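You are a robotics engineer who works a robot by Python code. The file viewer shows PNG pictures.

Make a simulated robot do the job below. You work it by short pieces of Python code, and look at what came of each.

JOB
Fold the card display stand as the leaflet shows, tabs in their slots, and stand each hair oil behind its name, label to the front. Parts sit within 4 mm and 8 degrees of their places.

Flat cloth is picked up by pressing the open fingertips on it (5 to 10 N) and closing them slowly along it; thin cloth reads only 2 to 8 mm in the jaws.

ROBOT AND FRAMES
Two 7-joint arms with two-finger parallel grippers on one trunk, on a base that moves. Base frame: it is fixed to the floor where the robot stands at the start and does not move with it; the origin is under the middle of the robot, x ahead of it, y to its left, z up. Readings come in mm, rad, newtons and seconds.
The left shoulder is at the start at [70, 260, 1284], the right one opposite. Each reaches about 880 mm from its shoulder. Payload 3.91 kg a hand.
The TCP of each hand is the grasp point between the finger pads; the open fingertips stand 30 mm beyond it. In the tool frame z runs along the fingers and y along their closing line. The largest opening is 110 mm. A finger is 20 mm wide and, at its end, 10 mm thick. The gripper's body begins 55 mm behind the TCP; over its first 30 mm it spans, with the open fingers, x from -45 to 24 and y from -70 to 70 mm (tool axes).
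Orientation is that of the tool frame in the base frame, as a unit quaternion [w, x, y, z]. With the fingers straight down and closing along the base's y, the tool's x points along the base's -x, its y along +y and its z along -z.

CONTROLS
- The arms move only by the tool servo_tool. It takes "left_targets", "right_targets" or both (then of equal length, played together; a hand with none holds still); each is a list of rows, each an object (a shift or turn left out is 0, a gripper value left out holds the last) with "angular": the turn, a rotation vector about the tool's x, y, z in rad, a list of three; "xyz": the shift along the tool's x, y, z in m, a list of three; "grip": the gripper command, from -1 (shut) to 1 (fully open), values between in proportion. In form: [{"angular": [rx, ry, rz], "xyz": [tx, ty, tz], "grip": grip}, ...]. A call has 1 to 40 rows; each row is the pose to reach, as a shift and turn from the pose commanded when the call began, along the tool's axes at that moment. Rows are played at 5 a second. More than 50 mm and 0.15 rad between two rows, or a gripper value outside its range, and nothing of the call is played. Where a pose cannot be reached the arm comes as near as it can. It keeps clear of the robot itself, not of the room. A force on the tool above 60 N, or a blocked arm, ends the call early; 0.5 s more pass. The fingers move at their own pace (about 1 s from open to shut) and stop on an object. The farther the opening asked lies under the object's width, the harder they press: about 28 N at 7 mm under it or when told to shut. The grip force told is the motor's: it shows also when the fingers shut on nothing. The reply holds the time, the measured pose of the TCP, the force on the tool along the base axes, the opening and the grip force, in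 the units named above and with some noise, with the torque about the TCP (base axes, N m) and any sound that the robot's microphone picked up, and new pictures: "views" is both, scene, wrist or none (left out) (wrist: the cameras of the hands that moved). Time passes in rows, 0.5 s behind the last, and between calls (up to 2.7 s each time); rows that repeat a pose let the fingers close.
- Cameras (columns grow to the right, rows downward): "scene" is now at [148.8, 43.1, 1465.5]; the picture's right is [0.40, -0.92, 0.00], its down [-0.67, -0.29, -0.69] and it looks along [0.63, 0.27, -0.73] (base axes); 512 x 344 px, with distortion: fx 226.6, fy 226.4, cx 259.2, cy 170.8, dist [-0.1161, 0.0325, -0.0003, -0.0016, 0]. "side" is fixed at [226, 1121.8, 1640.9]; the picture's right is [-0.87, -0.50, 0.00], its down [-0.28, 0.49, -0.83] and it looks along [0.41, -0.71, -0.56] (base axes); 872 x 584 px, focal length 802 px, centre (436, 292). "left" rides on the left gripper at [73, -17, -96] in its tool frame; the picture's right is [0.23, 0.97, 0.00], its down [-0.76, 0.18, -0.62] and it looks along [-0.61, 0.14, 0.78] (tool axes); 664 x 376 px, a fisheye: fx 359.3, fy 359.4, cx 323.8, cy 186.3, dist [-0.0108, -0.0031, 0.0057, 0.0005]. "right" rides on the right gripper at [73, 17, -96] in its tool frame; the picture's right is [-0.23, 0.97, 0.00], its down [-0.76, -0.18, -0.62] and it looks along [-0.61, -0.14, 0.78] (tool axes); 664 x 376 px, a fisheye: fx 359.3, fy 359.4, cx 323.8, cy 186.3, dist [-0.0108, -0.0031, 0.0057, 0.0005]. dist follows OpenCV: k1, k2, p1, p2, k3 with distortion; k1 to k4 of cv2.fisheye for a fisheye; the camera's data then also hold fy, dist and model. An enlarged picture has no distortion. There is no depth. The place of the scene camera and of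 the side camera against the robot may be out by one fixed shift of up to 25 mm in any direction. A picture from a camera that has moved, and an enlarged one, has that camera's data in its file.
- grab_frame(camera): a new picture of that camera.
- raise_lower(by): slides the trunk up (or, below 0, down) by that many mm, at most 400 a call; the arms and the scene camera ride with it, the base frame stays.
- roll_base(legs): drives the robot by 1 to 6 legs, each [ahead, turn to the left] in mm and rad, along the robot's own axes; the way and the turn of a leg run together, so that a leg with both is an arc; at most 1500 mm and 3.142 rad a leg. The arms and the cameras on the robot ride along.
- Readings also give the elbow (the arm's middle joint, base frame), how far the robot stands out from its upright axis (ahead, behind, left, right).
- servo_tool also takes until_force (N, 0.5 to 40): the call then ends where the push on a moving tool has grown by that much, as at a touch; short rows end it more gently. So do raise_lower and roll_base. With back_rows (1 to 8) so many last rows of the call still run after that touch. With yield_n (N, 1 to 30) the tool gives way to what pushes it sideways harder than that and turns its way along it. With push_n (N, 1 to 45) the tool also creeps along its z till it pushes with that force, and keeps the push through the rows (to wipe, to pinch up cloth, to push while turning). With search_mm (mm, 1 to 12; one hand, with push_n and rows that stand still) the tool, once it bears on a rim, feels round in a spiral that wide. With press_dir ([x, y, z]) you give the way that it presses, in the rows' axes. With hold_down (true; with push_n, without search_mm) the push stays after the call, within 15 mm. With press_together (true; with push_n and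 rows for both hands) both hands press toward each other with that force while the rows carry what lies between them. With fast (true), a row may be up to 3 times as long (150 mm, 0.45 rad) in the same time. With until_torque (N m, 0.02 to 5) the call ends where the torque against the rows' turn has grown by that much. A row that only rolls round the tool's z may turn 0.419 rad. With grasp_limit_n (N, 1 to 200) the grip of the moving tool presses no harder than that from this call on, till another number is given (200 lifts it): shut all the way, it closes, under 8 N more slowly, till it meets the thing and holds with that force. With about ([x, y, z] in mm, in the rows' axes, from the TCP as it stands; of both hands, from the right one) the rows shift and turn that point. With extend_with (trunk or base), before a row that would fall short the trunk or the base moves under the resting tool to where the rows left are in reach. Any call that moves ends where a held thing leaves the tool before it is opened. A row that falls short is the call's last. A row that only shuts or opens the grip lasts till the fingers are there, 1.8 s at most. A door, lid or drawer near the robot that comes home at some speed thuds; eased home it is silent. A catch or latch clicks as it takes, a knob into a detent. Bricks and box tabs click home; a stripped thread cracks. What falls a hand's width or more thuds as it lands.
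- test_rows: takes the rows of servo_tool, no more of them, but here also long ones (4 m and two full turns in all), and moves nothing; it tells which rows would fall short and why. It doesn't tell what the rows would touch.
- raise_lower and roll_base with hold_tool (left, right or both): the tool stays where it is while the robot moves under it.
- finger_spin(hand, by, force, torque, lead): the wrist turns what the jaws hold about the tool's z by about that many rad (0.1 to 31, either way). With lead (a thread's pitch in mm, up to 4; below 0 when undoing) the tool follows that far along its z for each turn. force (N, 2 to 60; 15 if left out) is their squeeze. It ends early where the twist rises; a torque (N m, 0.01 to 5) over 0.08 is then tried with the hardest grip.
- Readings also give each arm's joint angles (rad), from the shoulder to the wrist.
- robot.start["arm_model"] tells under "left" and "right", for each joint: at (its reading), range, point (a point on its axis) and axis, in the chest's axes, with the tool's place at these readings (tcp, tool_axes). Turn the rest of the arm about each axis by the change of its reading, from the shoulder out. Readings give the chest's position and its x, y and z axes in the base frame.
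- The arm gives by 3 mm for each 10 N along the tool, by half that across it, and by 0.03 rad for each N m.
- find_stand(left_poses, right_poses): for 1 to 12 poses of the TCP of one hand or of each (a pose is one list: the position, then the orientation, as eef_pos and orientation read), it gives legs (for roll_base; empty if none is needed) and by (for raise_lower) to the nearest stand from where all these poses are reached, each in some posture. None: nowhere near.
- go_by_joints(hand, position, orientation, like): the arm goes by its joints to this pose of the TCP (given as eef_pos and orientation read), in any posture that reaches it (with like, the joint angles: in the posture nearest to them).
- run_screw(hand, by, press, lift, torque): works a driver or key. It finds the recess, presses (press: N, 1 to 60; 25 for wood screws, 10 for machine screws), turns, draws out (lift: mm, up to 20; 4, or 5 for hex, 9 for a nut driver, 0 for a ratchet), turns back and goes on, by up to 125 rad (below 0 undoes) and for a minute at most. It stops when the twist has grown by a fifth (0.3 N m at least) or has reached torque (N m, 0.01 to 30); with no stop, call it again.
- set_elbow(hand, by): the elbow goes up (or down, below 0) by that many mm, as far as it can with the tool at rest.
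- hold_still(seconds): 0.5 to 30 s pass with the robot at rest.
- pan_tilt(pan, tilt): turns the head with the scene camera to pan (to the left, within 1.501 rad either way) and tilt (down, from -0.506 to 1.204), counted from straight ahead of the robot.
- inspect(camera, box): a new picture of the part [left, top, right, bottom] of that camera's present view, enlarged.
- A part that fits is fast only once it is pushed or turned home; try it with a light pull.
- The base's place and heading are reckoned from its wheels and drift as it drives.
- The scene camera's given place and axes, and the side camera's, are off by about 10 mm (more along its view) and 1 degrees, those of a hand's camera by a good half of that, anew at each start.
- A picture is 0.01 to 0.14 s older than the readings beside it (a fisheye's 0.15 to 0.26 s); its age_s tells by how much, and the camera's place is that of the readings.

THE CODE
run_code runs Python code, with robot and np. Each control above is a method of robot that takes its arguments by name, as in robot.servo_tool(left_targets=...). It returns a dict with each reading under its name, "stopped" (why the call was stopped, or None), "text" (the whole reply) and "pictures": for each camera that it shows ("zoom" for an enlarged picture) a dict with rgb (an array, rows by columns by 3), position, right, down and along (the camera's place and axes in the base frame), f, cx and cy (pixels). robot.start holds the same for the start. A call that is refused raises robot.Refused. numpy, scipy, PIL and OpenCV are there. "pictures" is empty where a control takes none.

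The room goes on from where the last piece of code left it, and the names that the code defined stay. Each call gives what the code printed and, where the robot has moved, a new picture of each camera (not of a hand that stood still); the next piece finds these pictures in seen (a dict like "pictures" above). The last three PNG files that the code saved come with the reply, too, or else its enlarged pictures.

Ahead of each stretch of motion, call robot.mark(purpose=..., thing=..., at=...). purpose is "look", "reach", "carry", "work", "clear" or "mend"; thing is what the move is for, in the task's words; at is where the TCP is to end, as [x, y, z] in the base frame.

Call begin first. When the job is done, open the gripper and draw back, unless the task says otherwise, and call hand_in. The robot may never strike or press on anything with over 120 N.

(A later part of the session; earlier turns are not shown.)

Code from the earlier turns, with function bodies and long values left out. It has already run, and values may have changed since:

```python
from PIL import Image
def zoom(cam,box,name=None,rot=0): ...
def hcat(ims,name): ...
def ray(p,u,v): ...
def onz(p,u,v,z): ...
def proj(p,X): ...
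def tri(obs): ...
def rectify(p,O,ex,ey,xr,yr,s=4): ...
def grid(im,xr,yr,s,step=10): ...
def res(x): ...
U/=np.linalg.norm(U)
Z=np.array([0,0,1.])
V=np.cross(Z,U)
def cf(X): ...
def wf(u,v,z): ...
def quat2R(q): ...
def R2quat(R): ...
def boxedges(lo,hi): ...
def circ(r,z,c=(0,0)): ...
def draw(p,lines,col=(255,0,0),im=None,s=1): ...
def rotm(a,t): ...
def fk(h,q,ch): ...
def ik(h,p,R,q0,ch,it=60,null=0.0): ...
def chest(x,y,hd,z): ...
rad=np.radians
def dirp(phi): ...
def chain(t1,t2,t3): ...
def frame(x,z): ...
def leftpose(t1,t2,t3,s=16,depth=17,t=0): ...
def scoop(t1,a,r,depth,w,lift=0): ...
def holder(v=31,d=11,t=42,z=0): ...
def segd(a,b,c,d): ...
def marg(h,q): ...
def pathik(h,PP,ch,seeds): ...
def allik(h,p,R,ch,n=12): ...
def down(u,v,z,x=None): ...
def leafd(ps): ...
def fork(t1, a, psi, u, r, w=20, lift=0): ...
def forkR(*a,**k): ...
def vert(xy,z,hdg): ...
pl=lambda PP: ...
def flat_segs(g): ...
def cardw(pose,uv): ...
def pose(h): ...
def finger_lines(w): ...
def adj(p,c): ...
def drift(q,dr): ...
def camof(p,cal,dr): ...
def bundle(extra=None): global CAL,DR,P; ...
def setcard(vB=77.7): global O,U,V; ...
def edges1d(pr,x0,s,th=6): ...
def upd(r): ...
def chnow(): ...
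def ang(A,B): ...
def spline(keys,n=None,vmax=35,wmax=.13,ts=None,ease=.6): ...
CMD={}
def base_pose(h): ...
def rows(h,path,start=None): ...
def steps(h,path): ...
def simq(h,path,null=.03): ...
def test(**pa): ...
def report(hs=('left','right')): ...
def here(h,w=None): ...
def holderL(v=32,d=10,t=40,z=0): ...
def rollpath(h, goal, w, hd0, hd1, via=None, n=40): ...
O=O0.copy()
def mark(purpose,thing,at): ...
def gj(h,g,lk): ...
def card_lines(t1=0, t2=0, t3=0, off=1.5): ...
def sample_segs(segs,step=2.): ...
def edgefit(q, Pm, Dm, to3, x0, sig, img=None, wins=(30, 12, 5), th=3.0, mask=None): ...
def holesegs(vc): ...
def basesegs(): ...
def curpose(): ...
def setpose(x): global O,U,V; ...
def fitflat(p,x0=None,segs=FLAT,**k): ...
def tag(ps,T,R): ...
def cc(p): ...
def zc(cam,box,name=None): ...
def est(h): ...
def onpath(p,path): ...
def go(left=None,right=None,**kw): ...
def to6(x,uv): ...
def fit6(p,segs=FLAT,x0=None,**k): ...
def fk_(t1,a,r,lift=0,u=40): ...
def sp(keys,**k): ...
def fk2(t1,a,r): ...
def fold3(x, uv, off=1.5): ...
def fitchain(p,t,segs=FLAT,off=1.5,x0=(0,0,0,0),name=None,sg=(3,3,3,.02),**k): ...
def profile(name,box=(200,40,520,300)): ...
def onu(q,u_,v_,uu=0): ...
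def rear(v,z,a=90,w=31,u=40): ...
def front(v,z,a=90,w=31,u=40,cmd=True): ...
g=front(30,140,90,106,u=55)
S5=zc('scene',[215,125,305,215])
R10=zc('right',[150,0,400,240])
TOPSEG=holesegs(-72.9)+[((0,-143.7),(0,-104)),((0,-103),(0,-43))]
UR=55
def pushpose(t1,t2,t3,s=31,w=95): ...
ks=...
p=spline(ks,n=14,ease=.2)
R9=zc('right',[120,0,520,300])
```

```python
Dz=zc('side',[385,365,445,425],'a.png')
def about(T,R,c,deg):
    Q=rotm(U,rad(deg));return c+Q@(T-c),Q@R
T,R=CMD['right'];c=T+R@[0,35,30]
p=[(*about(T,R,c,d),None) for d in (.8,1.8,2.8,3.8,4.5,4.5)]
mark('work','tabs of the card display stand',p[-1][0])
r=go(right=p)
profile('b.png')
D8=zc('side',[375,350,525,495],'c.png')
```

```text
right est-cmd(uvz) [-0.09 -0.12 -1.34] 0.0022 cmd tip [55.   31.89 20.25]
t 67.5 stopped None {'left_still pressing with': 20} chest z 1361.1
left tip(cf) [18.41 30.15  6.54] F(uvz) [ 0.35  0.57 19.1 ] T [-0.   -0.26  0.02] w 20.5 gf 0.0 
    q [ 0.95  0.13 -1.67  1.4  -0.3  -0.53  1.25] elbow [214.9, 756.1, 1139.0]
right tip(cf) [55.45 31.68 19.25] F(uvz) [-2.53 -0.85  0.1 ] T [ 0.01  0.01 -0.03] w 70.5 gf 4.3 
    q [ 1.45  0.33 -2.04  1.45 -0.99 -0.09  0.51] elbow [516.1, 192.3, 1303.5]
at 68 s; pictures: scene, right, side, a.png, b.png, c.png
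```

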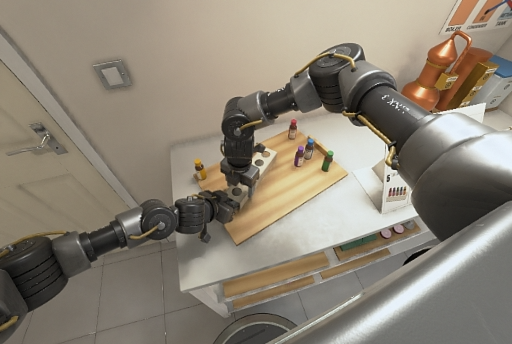

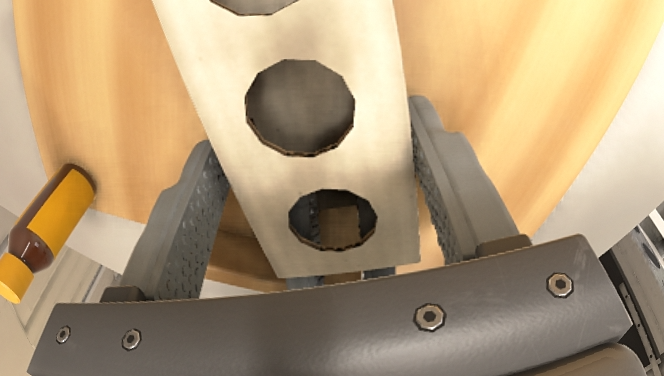

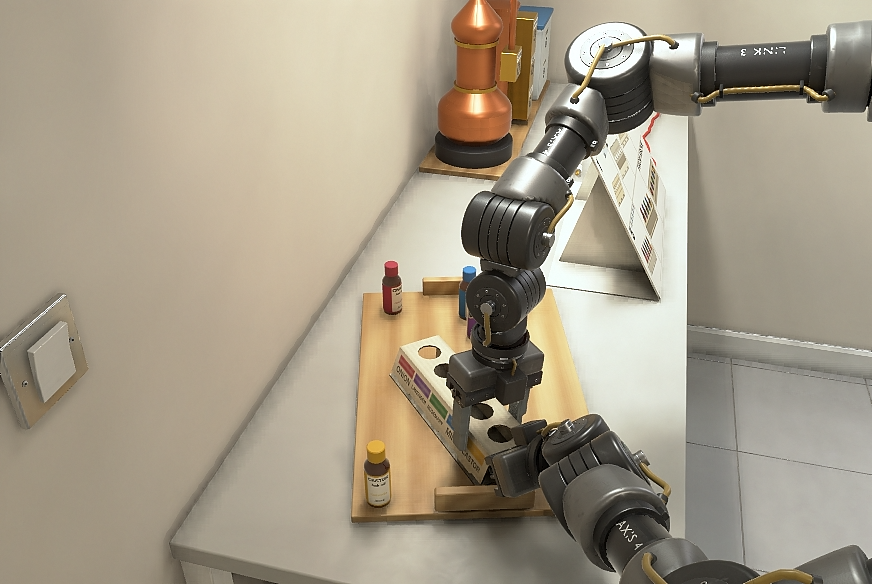

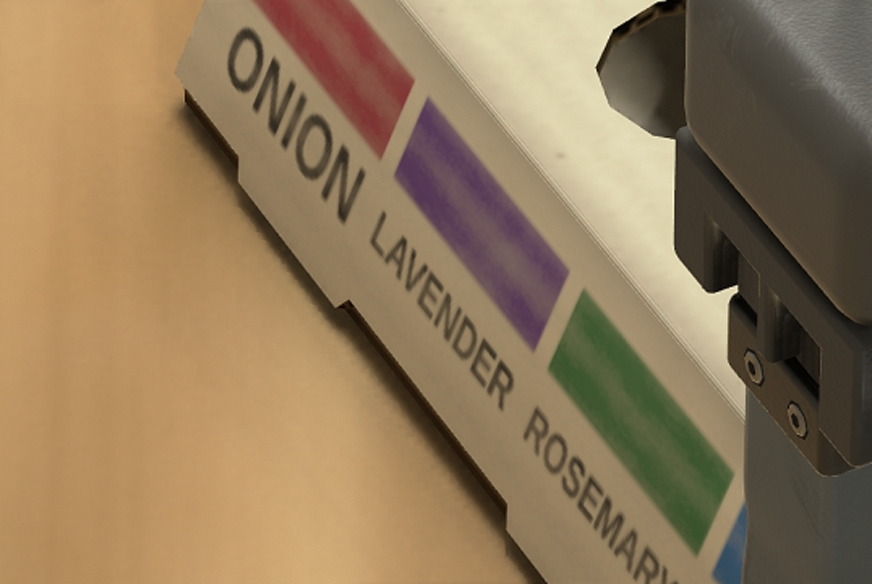

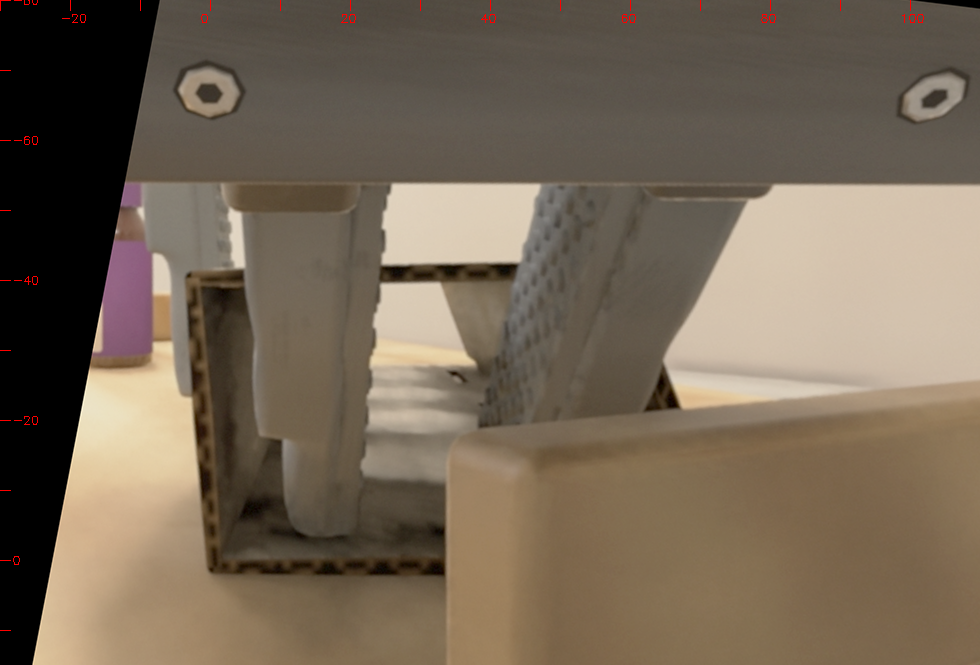

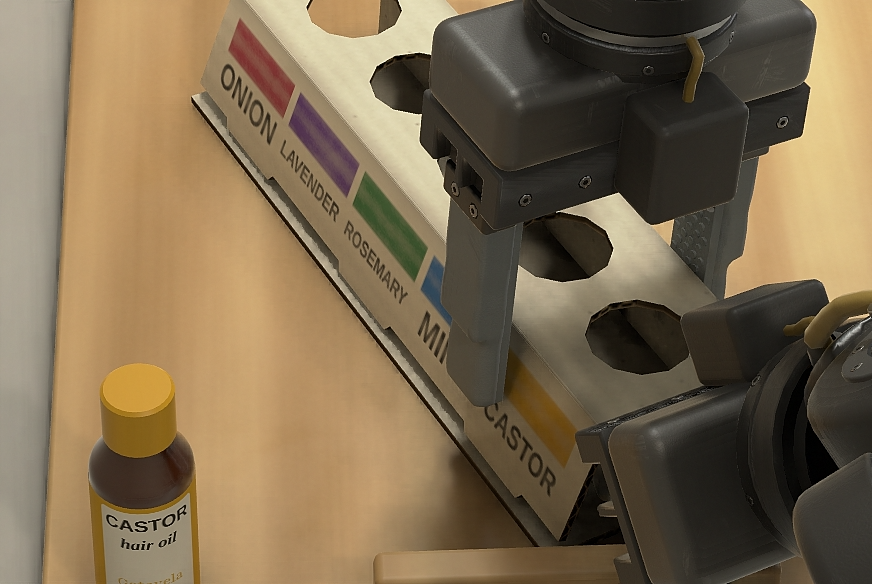

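```python
T,R=CMD['right']
p=[(T+R[:,1]*d,R,w) for d,w in ((.7,67),(1.5,67),(2.2,61.5),(2.8,61.5),(2.8,61.5))]
mark('work','tabs of the card display stand',p[-1][0])
r=go(right=p)
profile('b.png')
D8=zc('side',[375,350,525,495],'c.png');Dz=zc('side',[385,365,445,425],'a.png')
```

```text
right est-cmd(uvz) [-0.28 -1.27 -1.13] 0.0047 cmd tip [55.   29.1  20.03]
t 69.4 stopped None {'left_still pressing with': 20} chest z 1361.1
left tip(cf) [18.55 30.11  6.54] F(uvz) [-1.01 -0.27 19.2 ] T [ 0.02 -0.28  0.01] w 20.4 gf 0.1 
    q [ 0.95  0.13 -1.67  1.41 -0.3  -0.53  1.25] elbow [214.9, 756.1, 1139.0]
right tip(cf) [55.43 27.15 19.87] F(uvz) [-0.16  0.84 -0.5 ] T [0.09 0.05 0.06] w 63.9 gf 10.8 
    q [ 1.45  0.35 -2.04  1.47 -0.98 -0.1   0.51] elbow [515.1, 186.6, 1307.1]
at 69 s; pictures: scene, right, side, b.png, c.png, a.png
```

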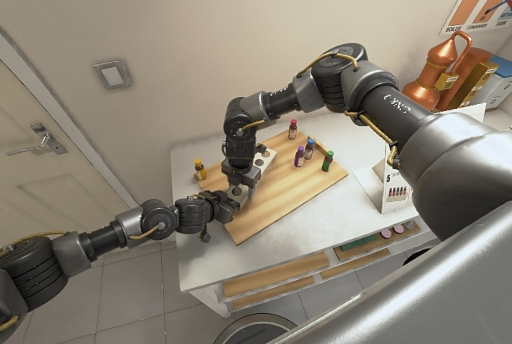

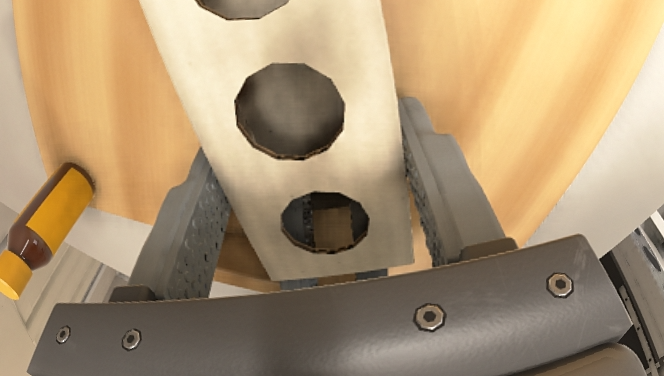

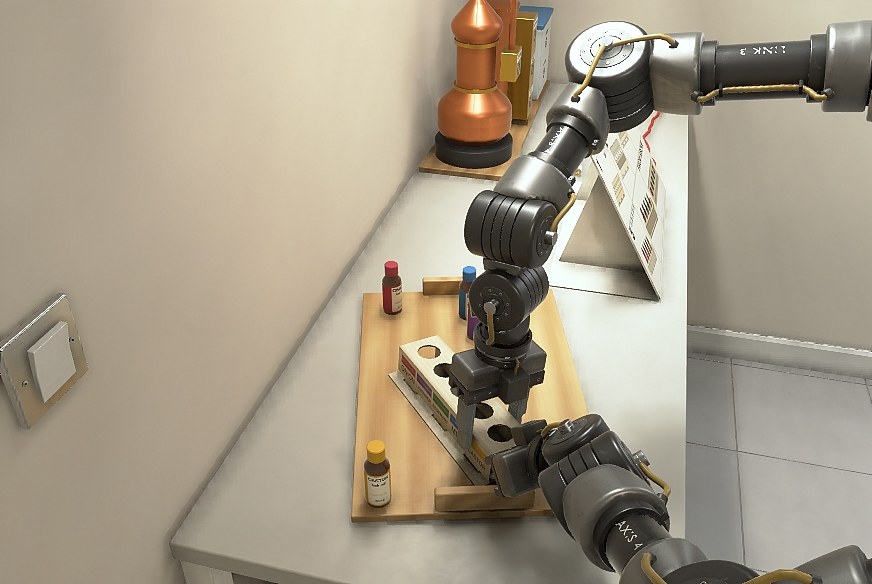

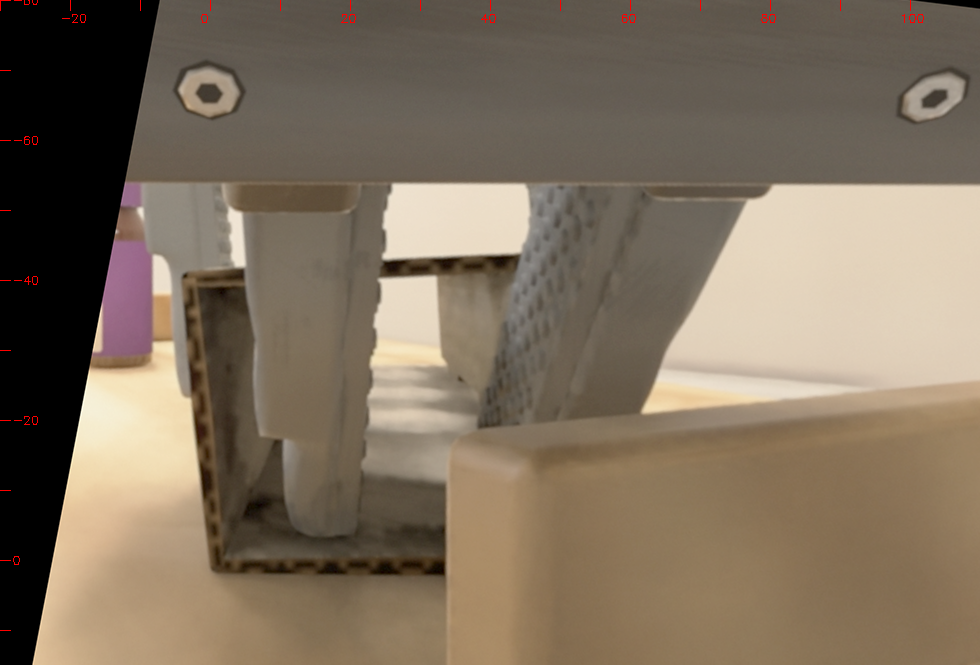

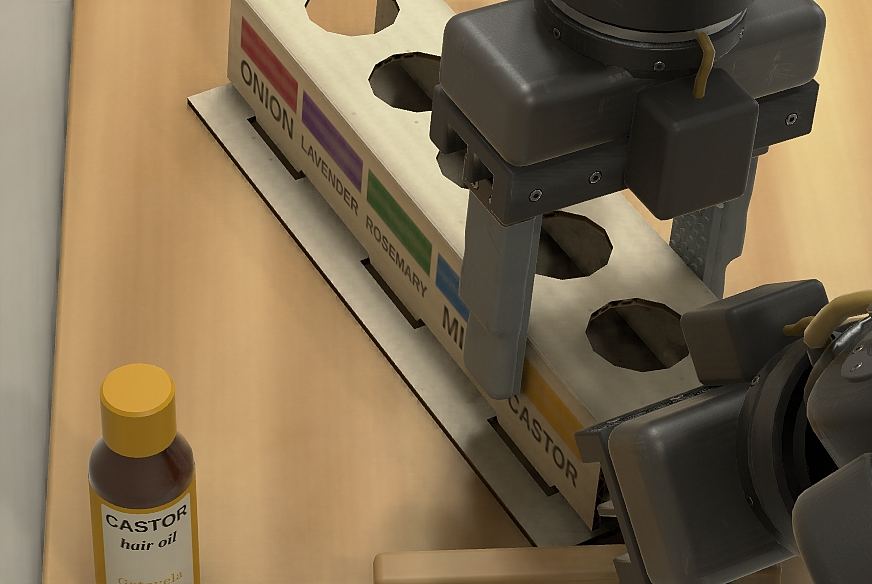

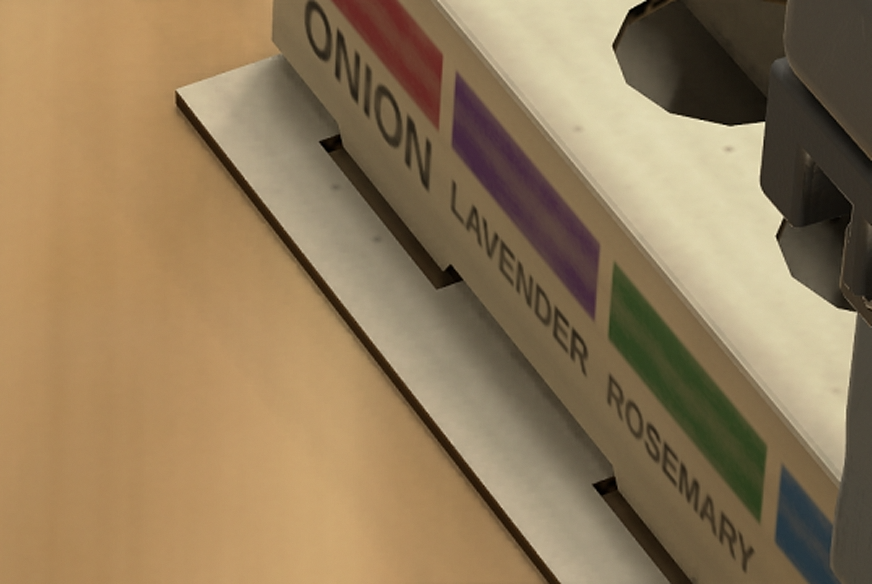

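```python
q=cc(Dz);lc=cf(onz(q,176,92,O[2]-1.2));print('lip corner',lc,'wall corner',onu(q,274,47,lc[0]))
T,R=CMD['right'];c=wf(0,-1,-1.5)
p=[(*about(T,R,c,-d),None) for d in (.7,1.5,2.3,3.1,3.9,4.5)]
p+=[(p[-1][0]-d*Z,p[-1][1],None) for d in (.7,1.4,1.4)]
mark('work','tabs of the card display stand',p[-1][0])
r=go(right=p)
print([l for l in r['text'].split('\n') if 'sound' in l or 'click' in l])
profile('b.png')
D8=zc('side',[375,350,525,495],'c.png');Dz=zc('side',[385,365,445,425],'a.png')
```

```text
lip corner [248.12  78.92  -1.2 ] wall corner [248.12  62.61   1.1 ]
right est-cmd(uvz) [-0.08 -1.05  1.28] 0.0124 cmd tip [55.  30.7 16.2]
t 71.3 stopped None {'left_still pressing with': 20} chest z 1361.2
left tip(cf) [18.77 30.13  6.54] F(uvz) [ 0.71  0.56 18.7 ] T [ 0.02 -0.3  -0.01] w 20.5 gf 0.1 
    q [ 0.95  0.13 -1.67  1.4  -0.3  -0.53  1.25] elbow [215.6, 756.0, 1143.4]
right tip(cf) [55.6  29.76 18.27] F(uvz) [ 1.58 -2.55  5.4 ] T [ 0.19 -0.06  0.01] w 63.9 gf 11.0 
    q [ 1.45  0.29 -2.05  1.38 -1.04 -0.02  0.5 ] elbow [514.3, 210.5, 1301.5]
[]
at 71 s; pictures: scene, right, side, b.png, c.png, a.png
```

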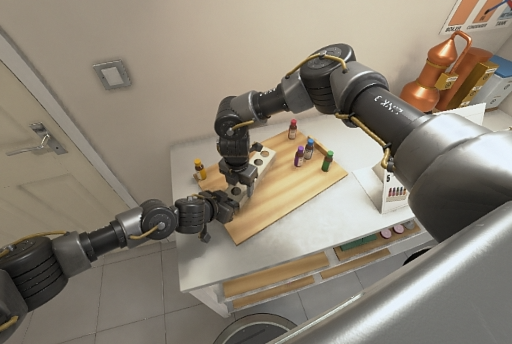

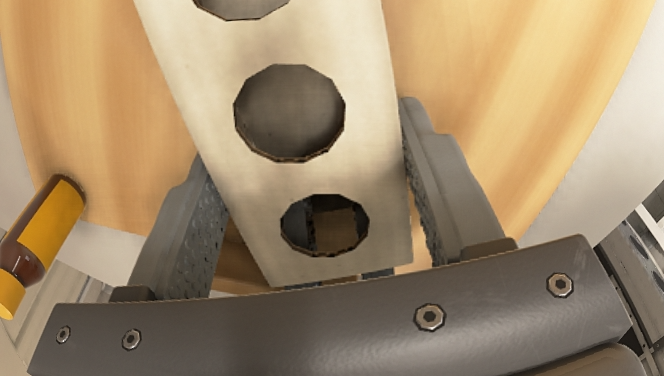

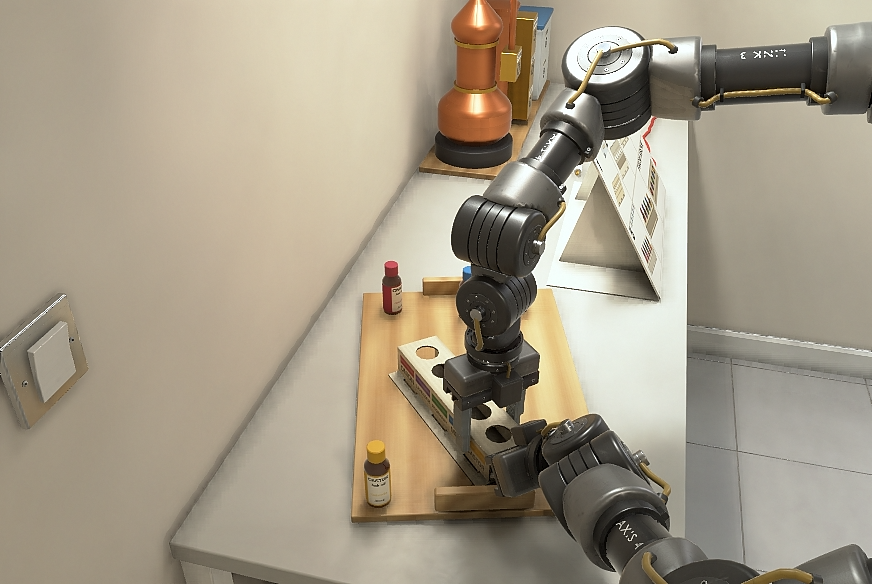

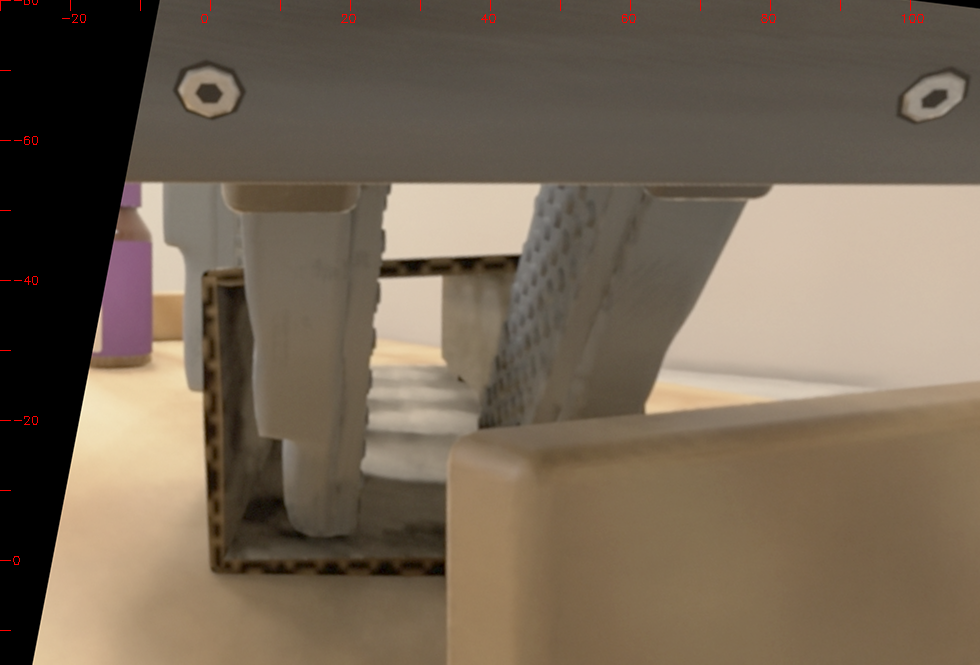

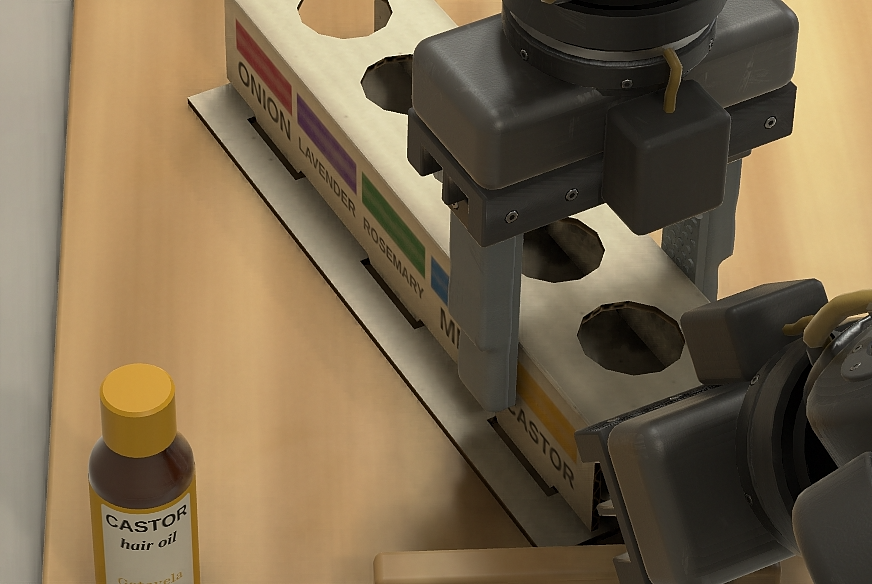

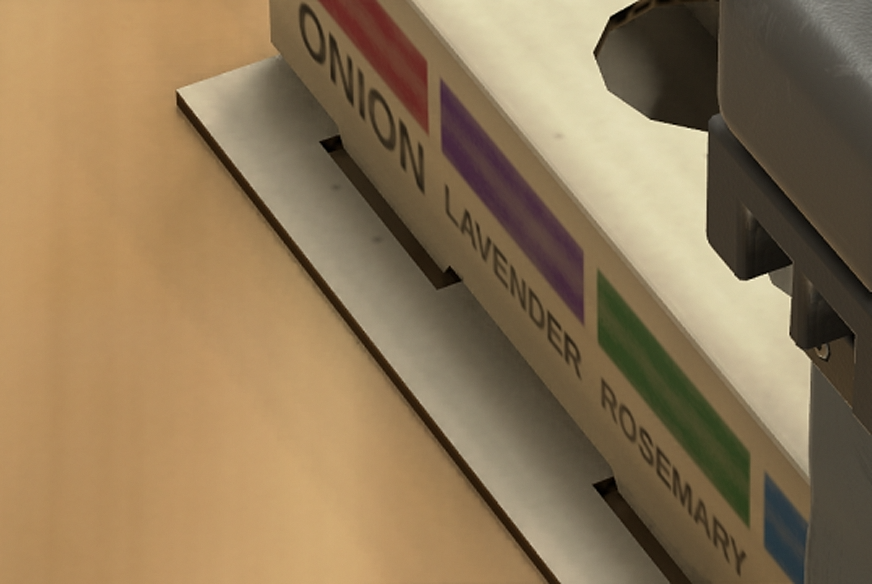

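```python
T,R=CMD['right']
p=[(T+a*V+b*Z,R,None) for a,b in ((.5,.6),(1.0,1.0),(1.5,1.0),(1.8,.4),(1.8,-.4),(1.5,-1),(1.5,-1))]
mark('work','tabs of the card display stand',p[-1][0])
r=go(right=p)
profile('b.png')
D8=zc('side',[375,350,525,495],'c.png');Dz=zc('side',[385,365,445,425],'a.png')
```

```text
right est-cmd(uvz) [-0.67 -1.14  1.89] 0.0076 cmd tip [55.  32.2 15.2]
t 72.8 stopped None {'left_still pressing with': 20} chest z 1361.2
left tip(cf) [18.54 30.17  6.53] F(uvz) [-0.43  0.32 19.4 ] T [-0.01 -0.31  0.02] w 20.5 gf 0.1 
    q [ 0.95  0.12 -1.67  1.4  -0.3  -0.53  1.25] elbow [215.5, 755.5, 1137.7]
right tip(cf) [54.76 31.29 17.37] F(uvz) [ 0.93 -2.84  4.6 ] T [ 0.09 -0.01 -0.01] w 64.0 gf 11.8 
    q [ 1.45  0.28 -2.05  1.37 -1.05 -0.02  0.49] elbow [514.5, 216.1, 1303.5]
at 73 s; pictures: scene, side, b.png, c.png, a.png
```

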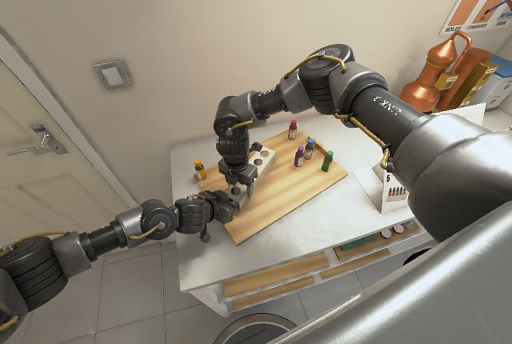

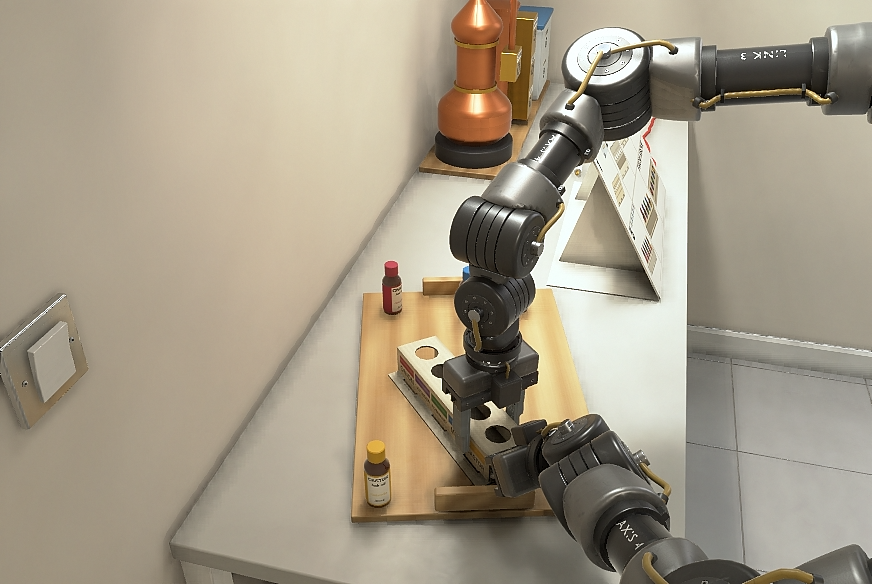

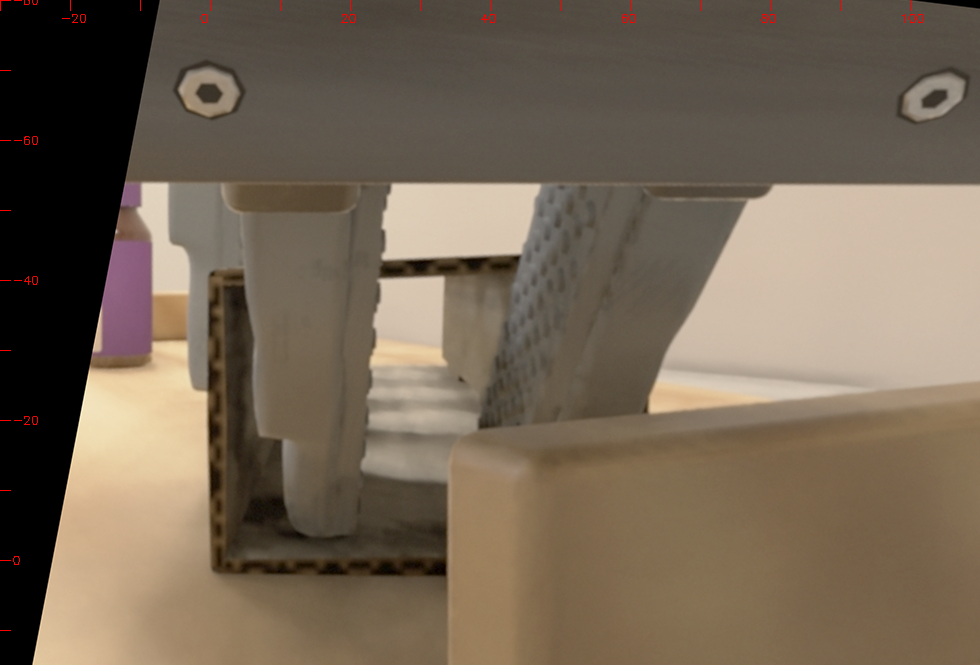

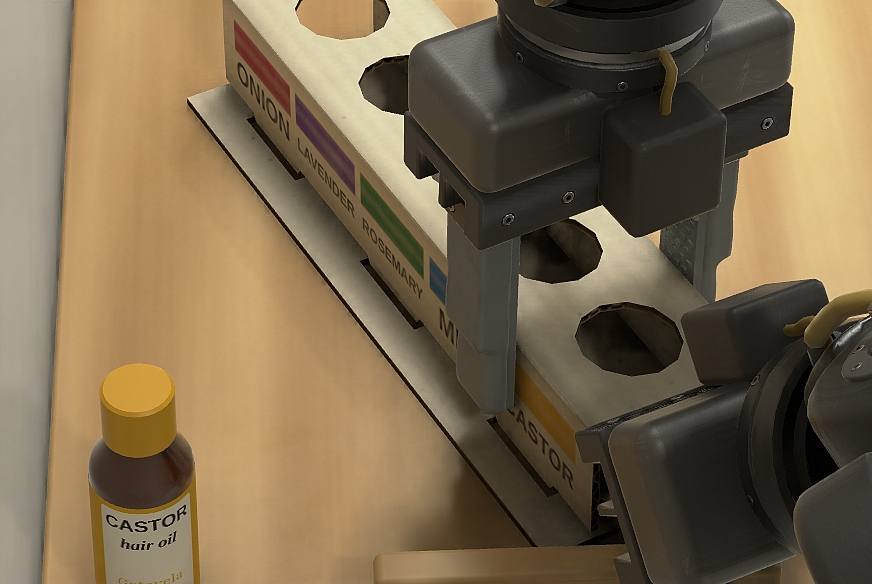

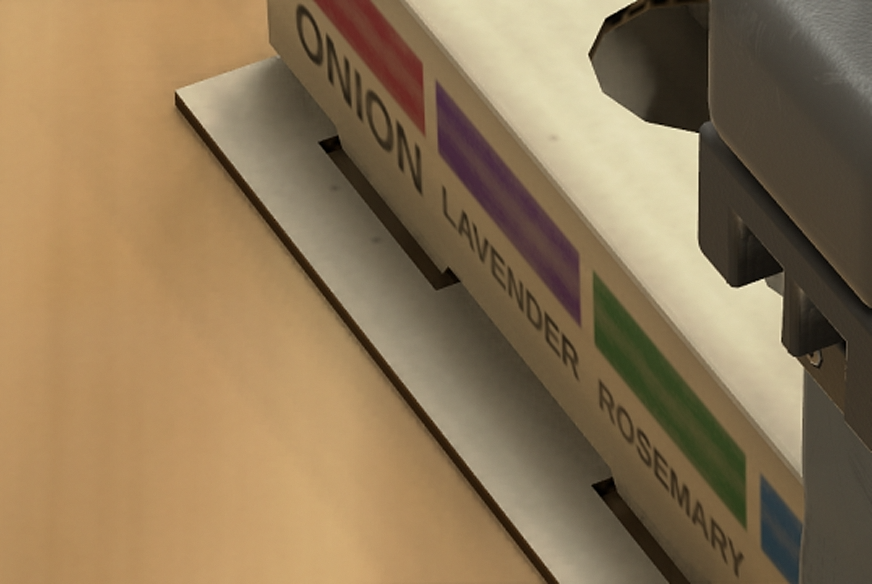

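```python
Dz=zc('side',[392,372,412,392]);q=cc(Dz);print(Dz['f'])
Image.fromarray((255*(Dz['rgb']/255.)**.6).astype(np.uint8)).save('a.png')
Dy=zc('side',[385,365,445,425]);q=cc(Dy);q['rgb']=(255*(q['rgb']/255.)**.6).astype(np.uint8)
im=grid(rectify(q,O-1.2*Z,U,-V,(170,256),(-85,-45),12),(170,256),(-85,-45),12,5);Image.fromarray(im).save('b.png')
Lz=zc('left',[310,150,370,200]);Image.fromarray((255*(Lz['rgb'][::-1,::-1]/255.)**.7).astype(np.uint8)).save('c.png')
```

```text
12836.2
at 73 s; pictures: a.png, b.png, c.png
```

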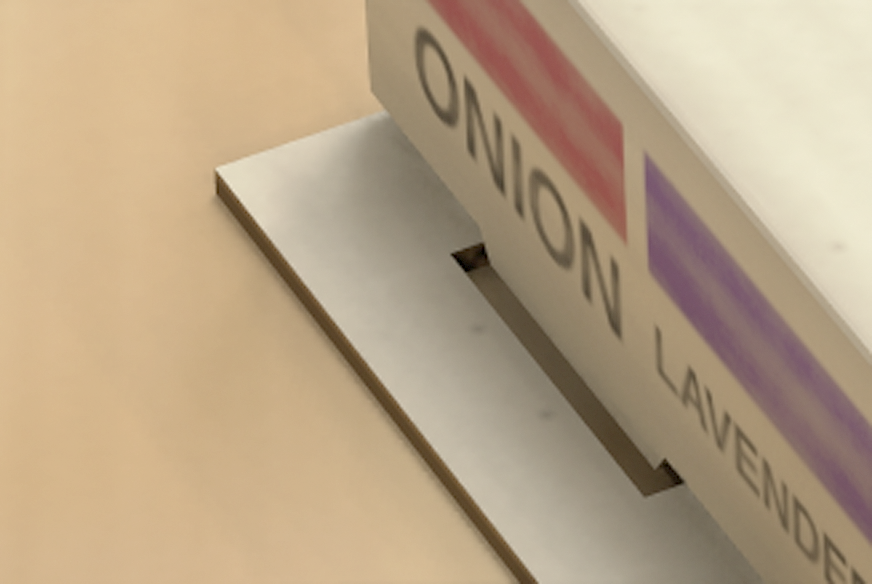

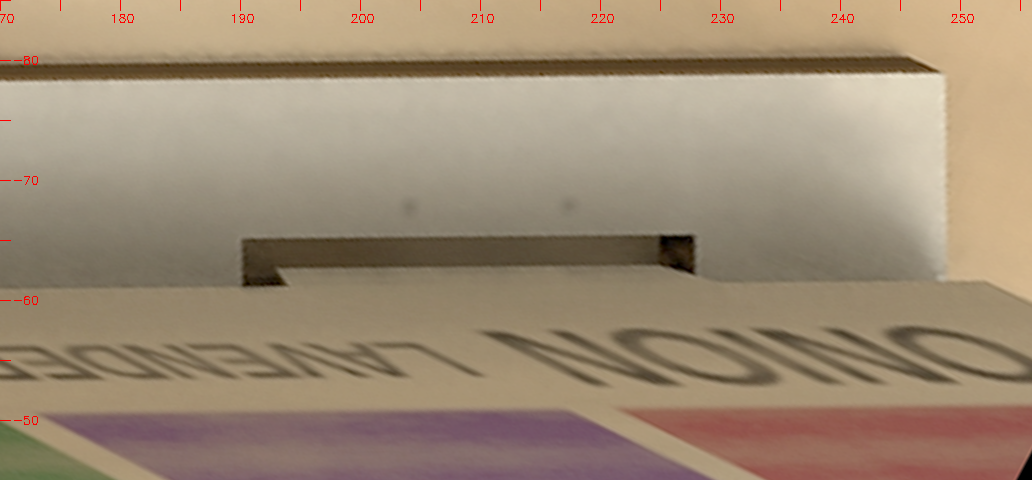

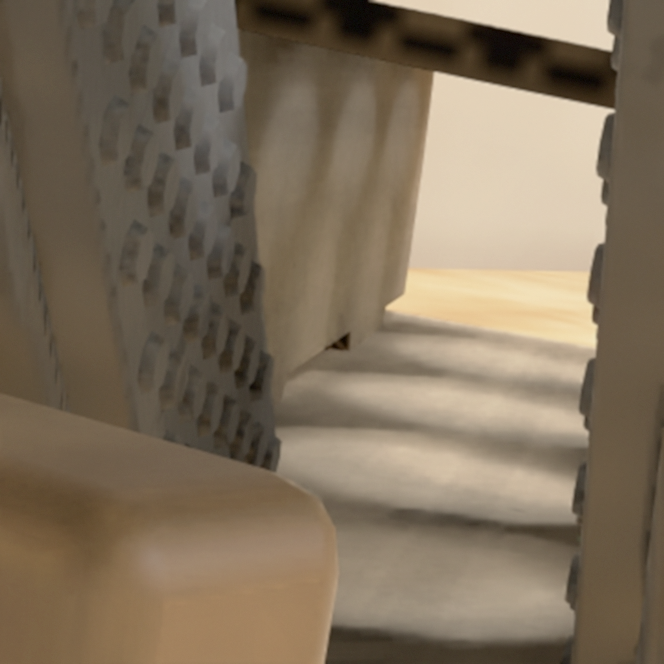

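```python
T,R=CMD['right'];c=T+R@[0,32,30]
p=[]
for s in (.35,.7,1,1):
    a,b=about(T,R,c,.8*s);p.append((a+s*(2.0*Z+.7*V),b,None))
r=go(right=p)
def slotview(name):
    Dy=zc('side',[385,365,445,425]);q=cc(Dy);q['rgb']=(255*(q['rgb']/255.)**.6).astype(np.uint8)
    im=grid(rectify(q,O-1.2*Z,U,-V,(170,260),(-85,-45),12),(170,260),(-85,-45),12,5);Image.fromarray(im).save(name)
slotview('a.png');profile('b.png')
```

```text
right est-cmd(uvz) [-0.59 -1.88 -0.66] 0.0073 cmd tip [55.   32.89 17.65]
t 73.7 stopped None {'left_still pressing with': 20} chest z 1361.0
left tip(cf) [18.55 30.11  6.54] F(uvz) [-0.23  0.56 19.1 ] T [-0.02 -0.32 -0.02] w 20.5 gf 0.2 
    q [ 0.95  0.13 -1.67  1.4  -0.3  -0.53  1.25] elbow [215.5, 755.5, 1137.7]
right tip(cf) [54.7  31.1  17.47] F(uvz) [-0.83 -3.22  0.8 ] T [-0.09 -0.15 -0.01] w 64.0 gf 11.9 
    q [ 1.45  0.28 -2.05  1.38 -1.04 -0.02  0.49] elbow [512.4, 212.6, 1304.9]
at 74 s; pictures: scene, side, a.png, b.png
```

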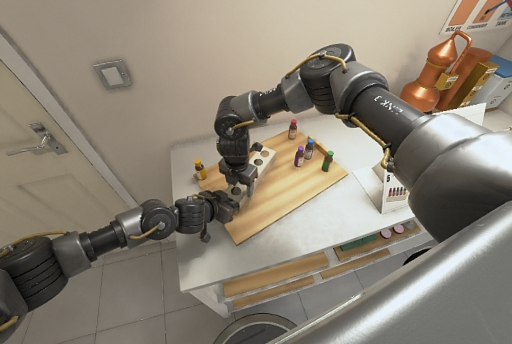

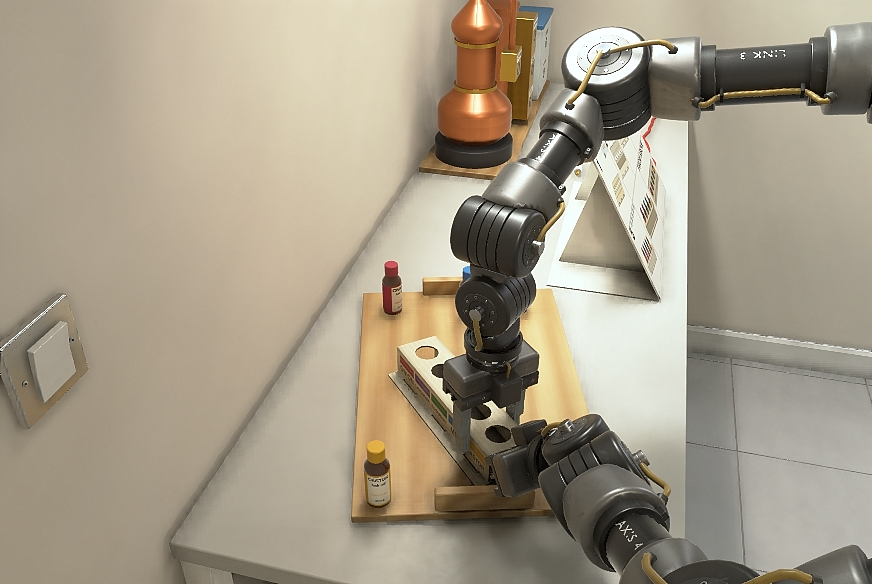

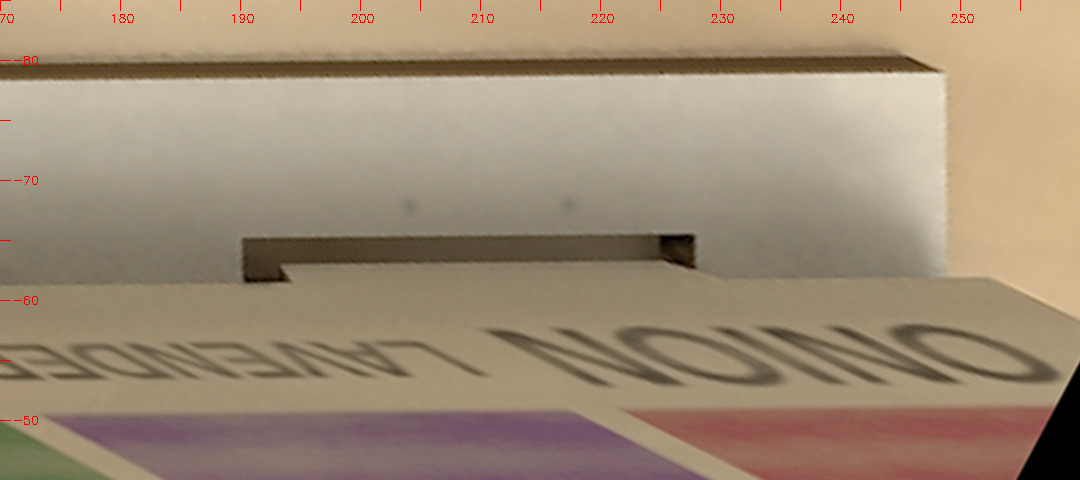

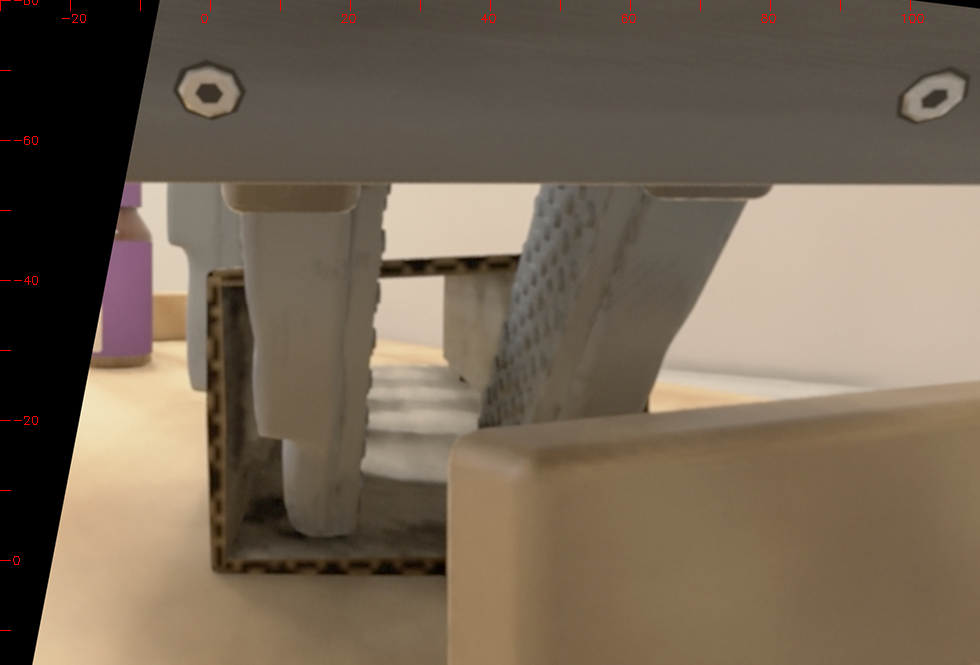

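```python
T,R=CMD['right'];c=wf(0,0,-1.5)
p=[(T,R,61.5)]*2+[(*about(T,R,c,-d),61.5) for d in (.5,1.1,1.7,2.3,2.9,3.3)]
p=[(a-Z*.15*max(0,i-1)-V*.15*max(0,i-1),b,w) for i,(a,b,w) in enumerate(p)];p.append(p[-1])
mark('work','tabs of the card display stand',p[-1][0])
r=go(right=p,grasp_limit_n=7)
slotview('a.png');profile('b.png');Dz=zc('side',[385,365,445,425],'c.png')
```

```text
right est-cmd(uvz) [-0.54 -1.41  1.09] 0.0076 cmd tip [55.   33.04 14.82]
t 75.6 stopped None {'left_still pressing with': 20, 'heard': 'click, click, click'} chest z 1361.2
left tip(cf) [18.42 30.17  6.54] F(uvz) [-0.53  1.43 19.  ] T [-0.02 -0.33  0.  ] w 20.5 gf 0.2 
    q [ 0.95  0.13 -1.67  1.4  -0.29 -0.53  1.25] elbow [215.5, 755.5, 1137.7]
right tip(cf) [55.12 31.49 16.69] F(uvz) [-0.59 -3.42  5.  ] T [-0.04 -0.03  0.04] w 64.4 gf 9.0 
    q [ 1.45  0.24 -2.06  1.3  -1.08  0.04  0.47] elbow [507.1, 225.4, 1303.1]
at 76 s; pictures: scene, side, a.png, b.png, c.png
```

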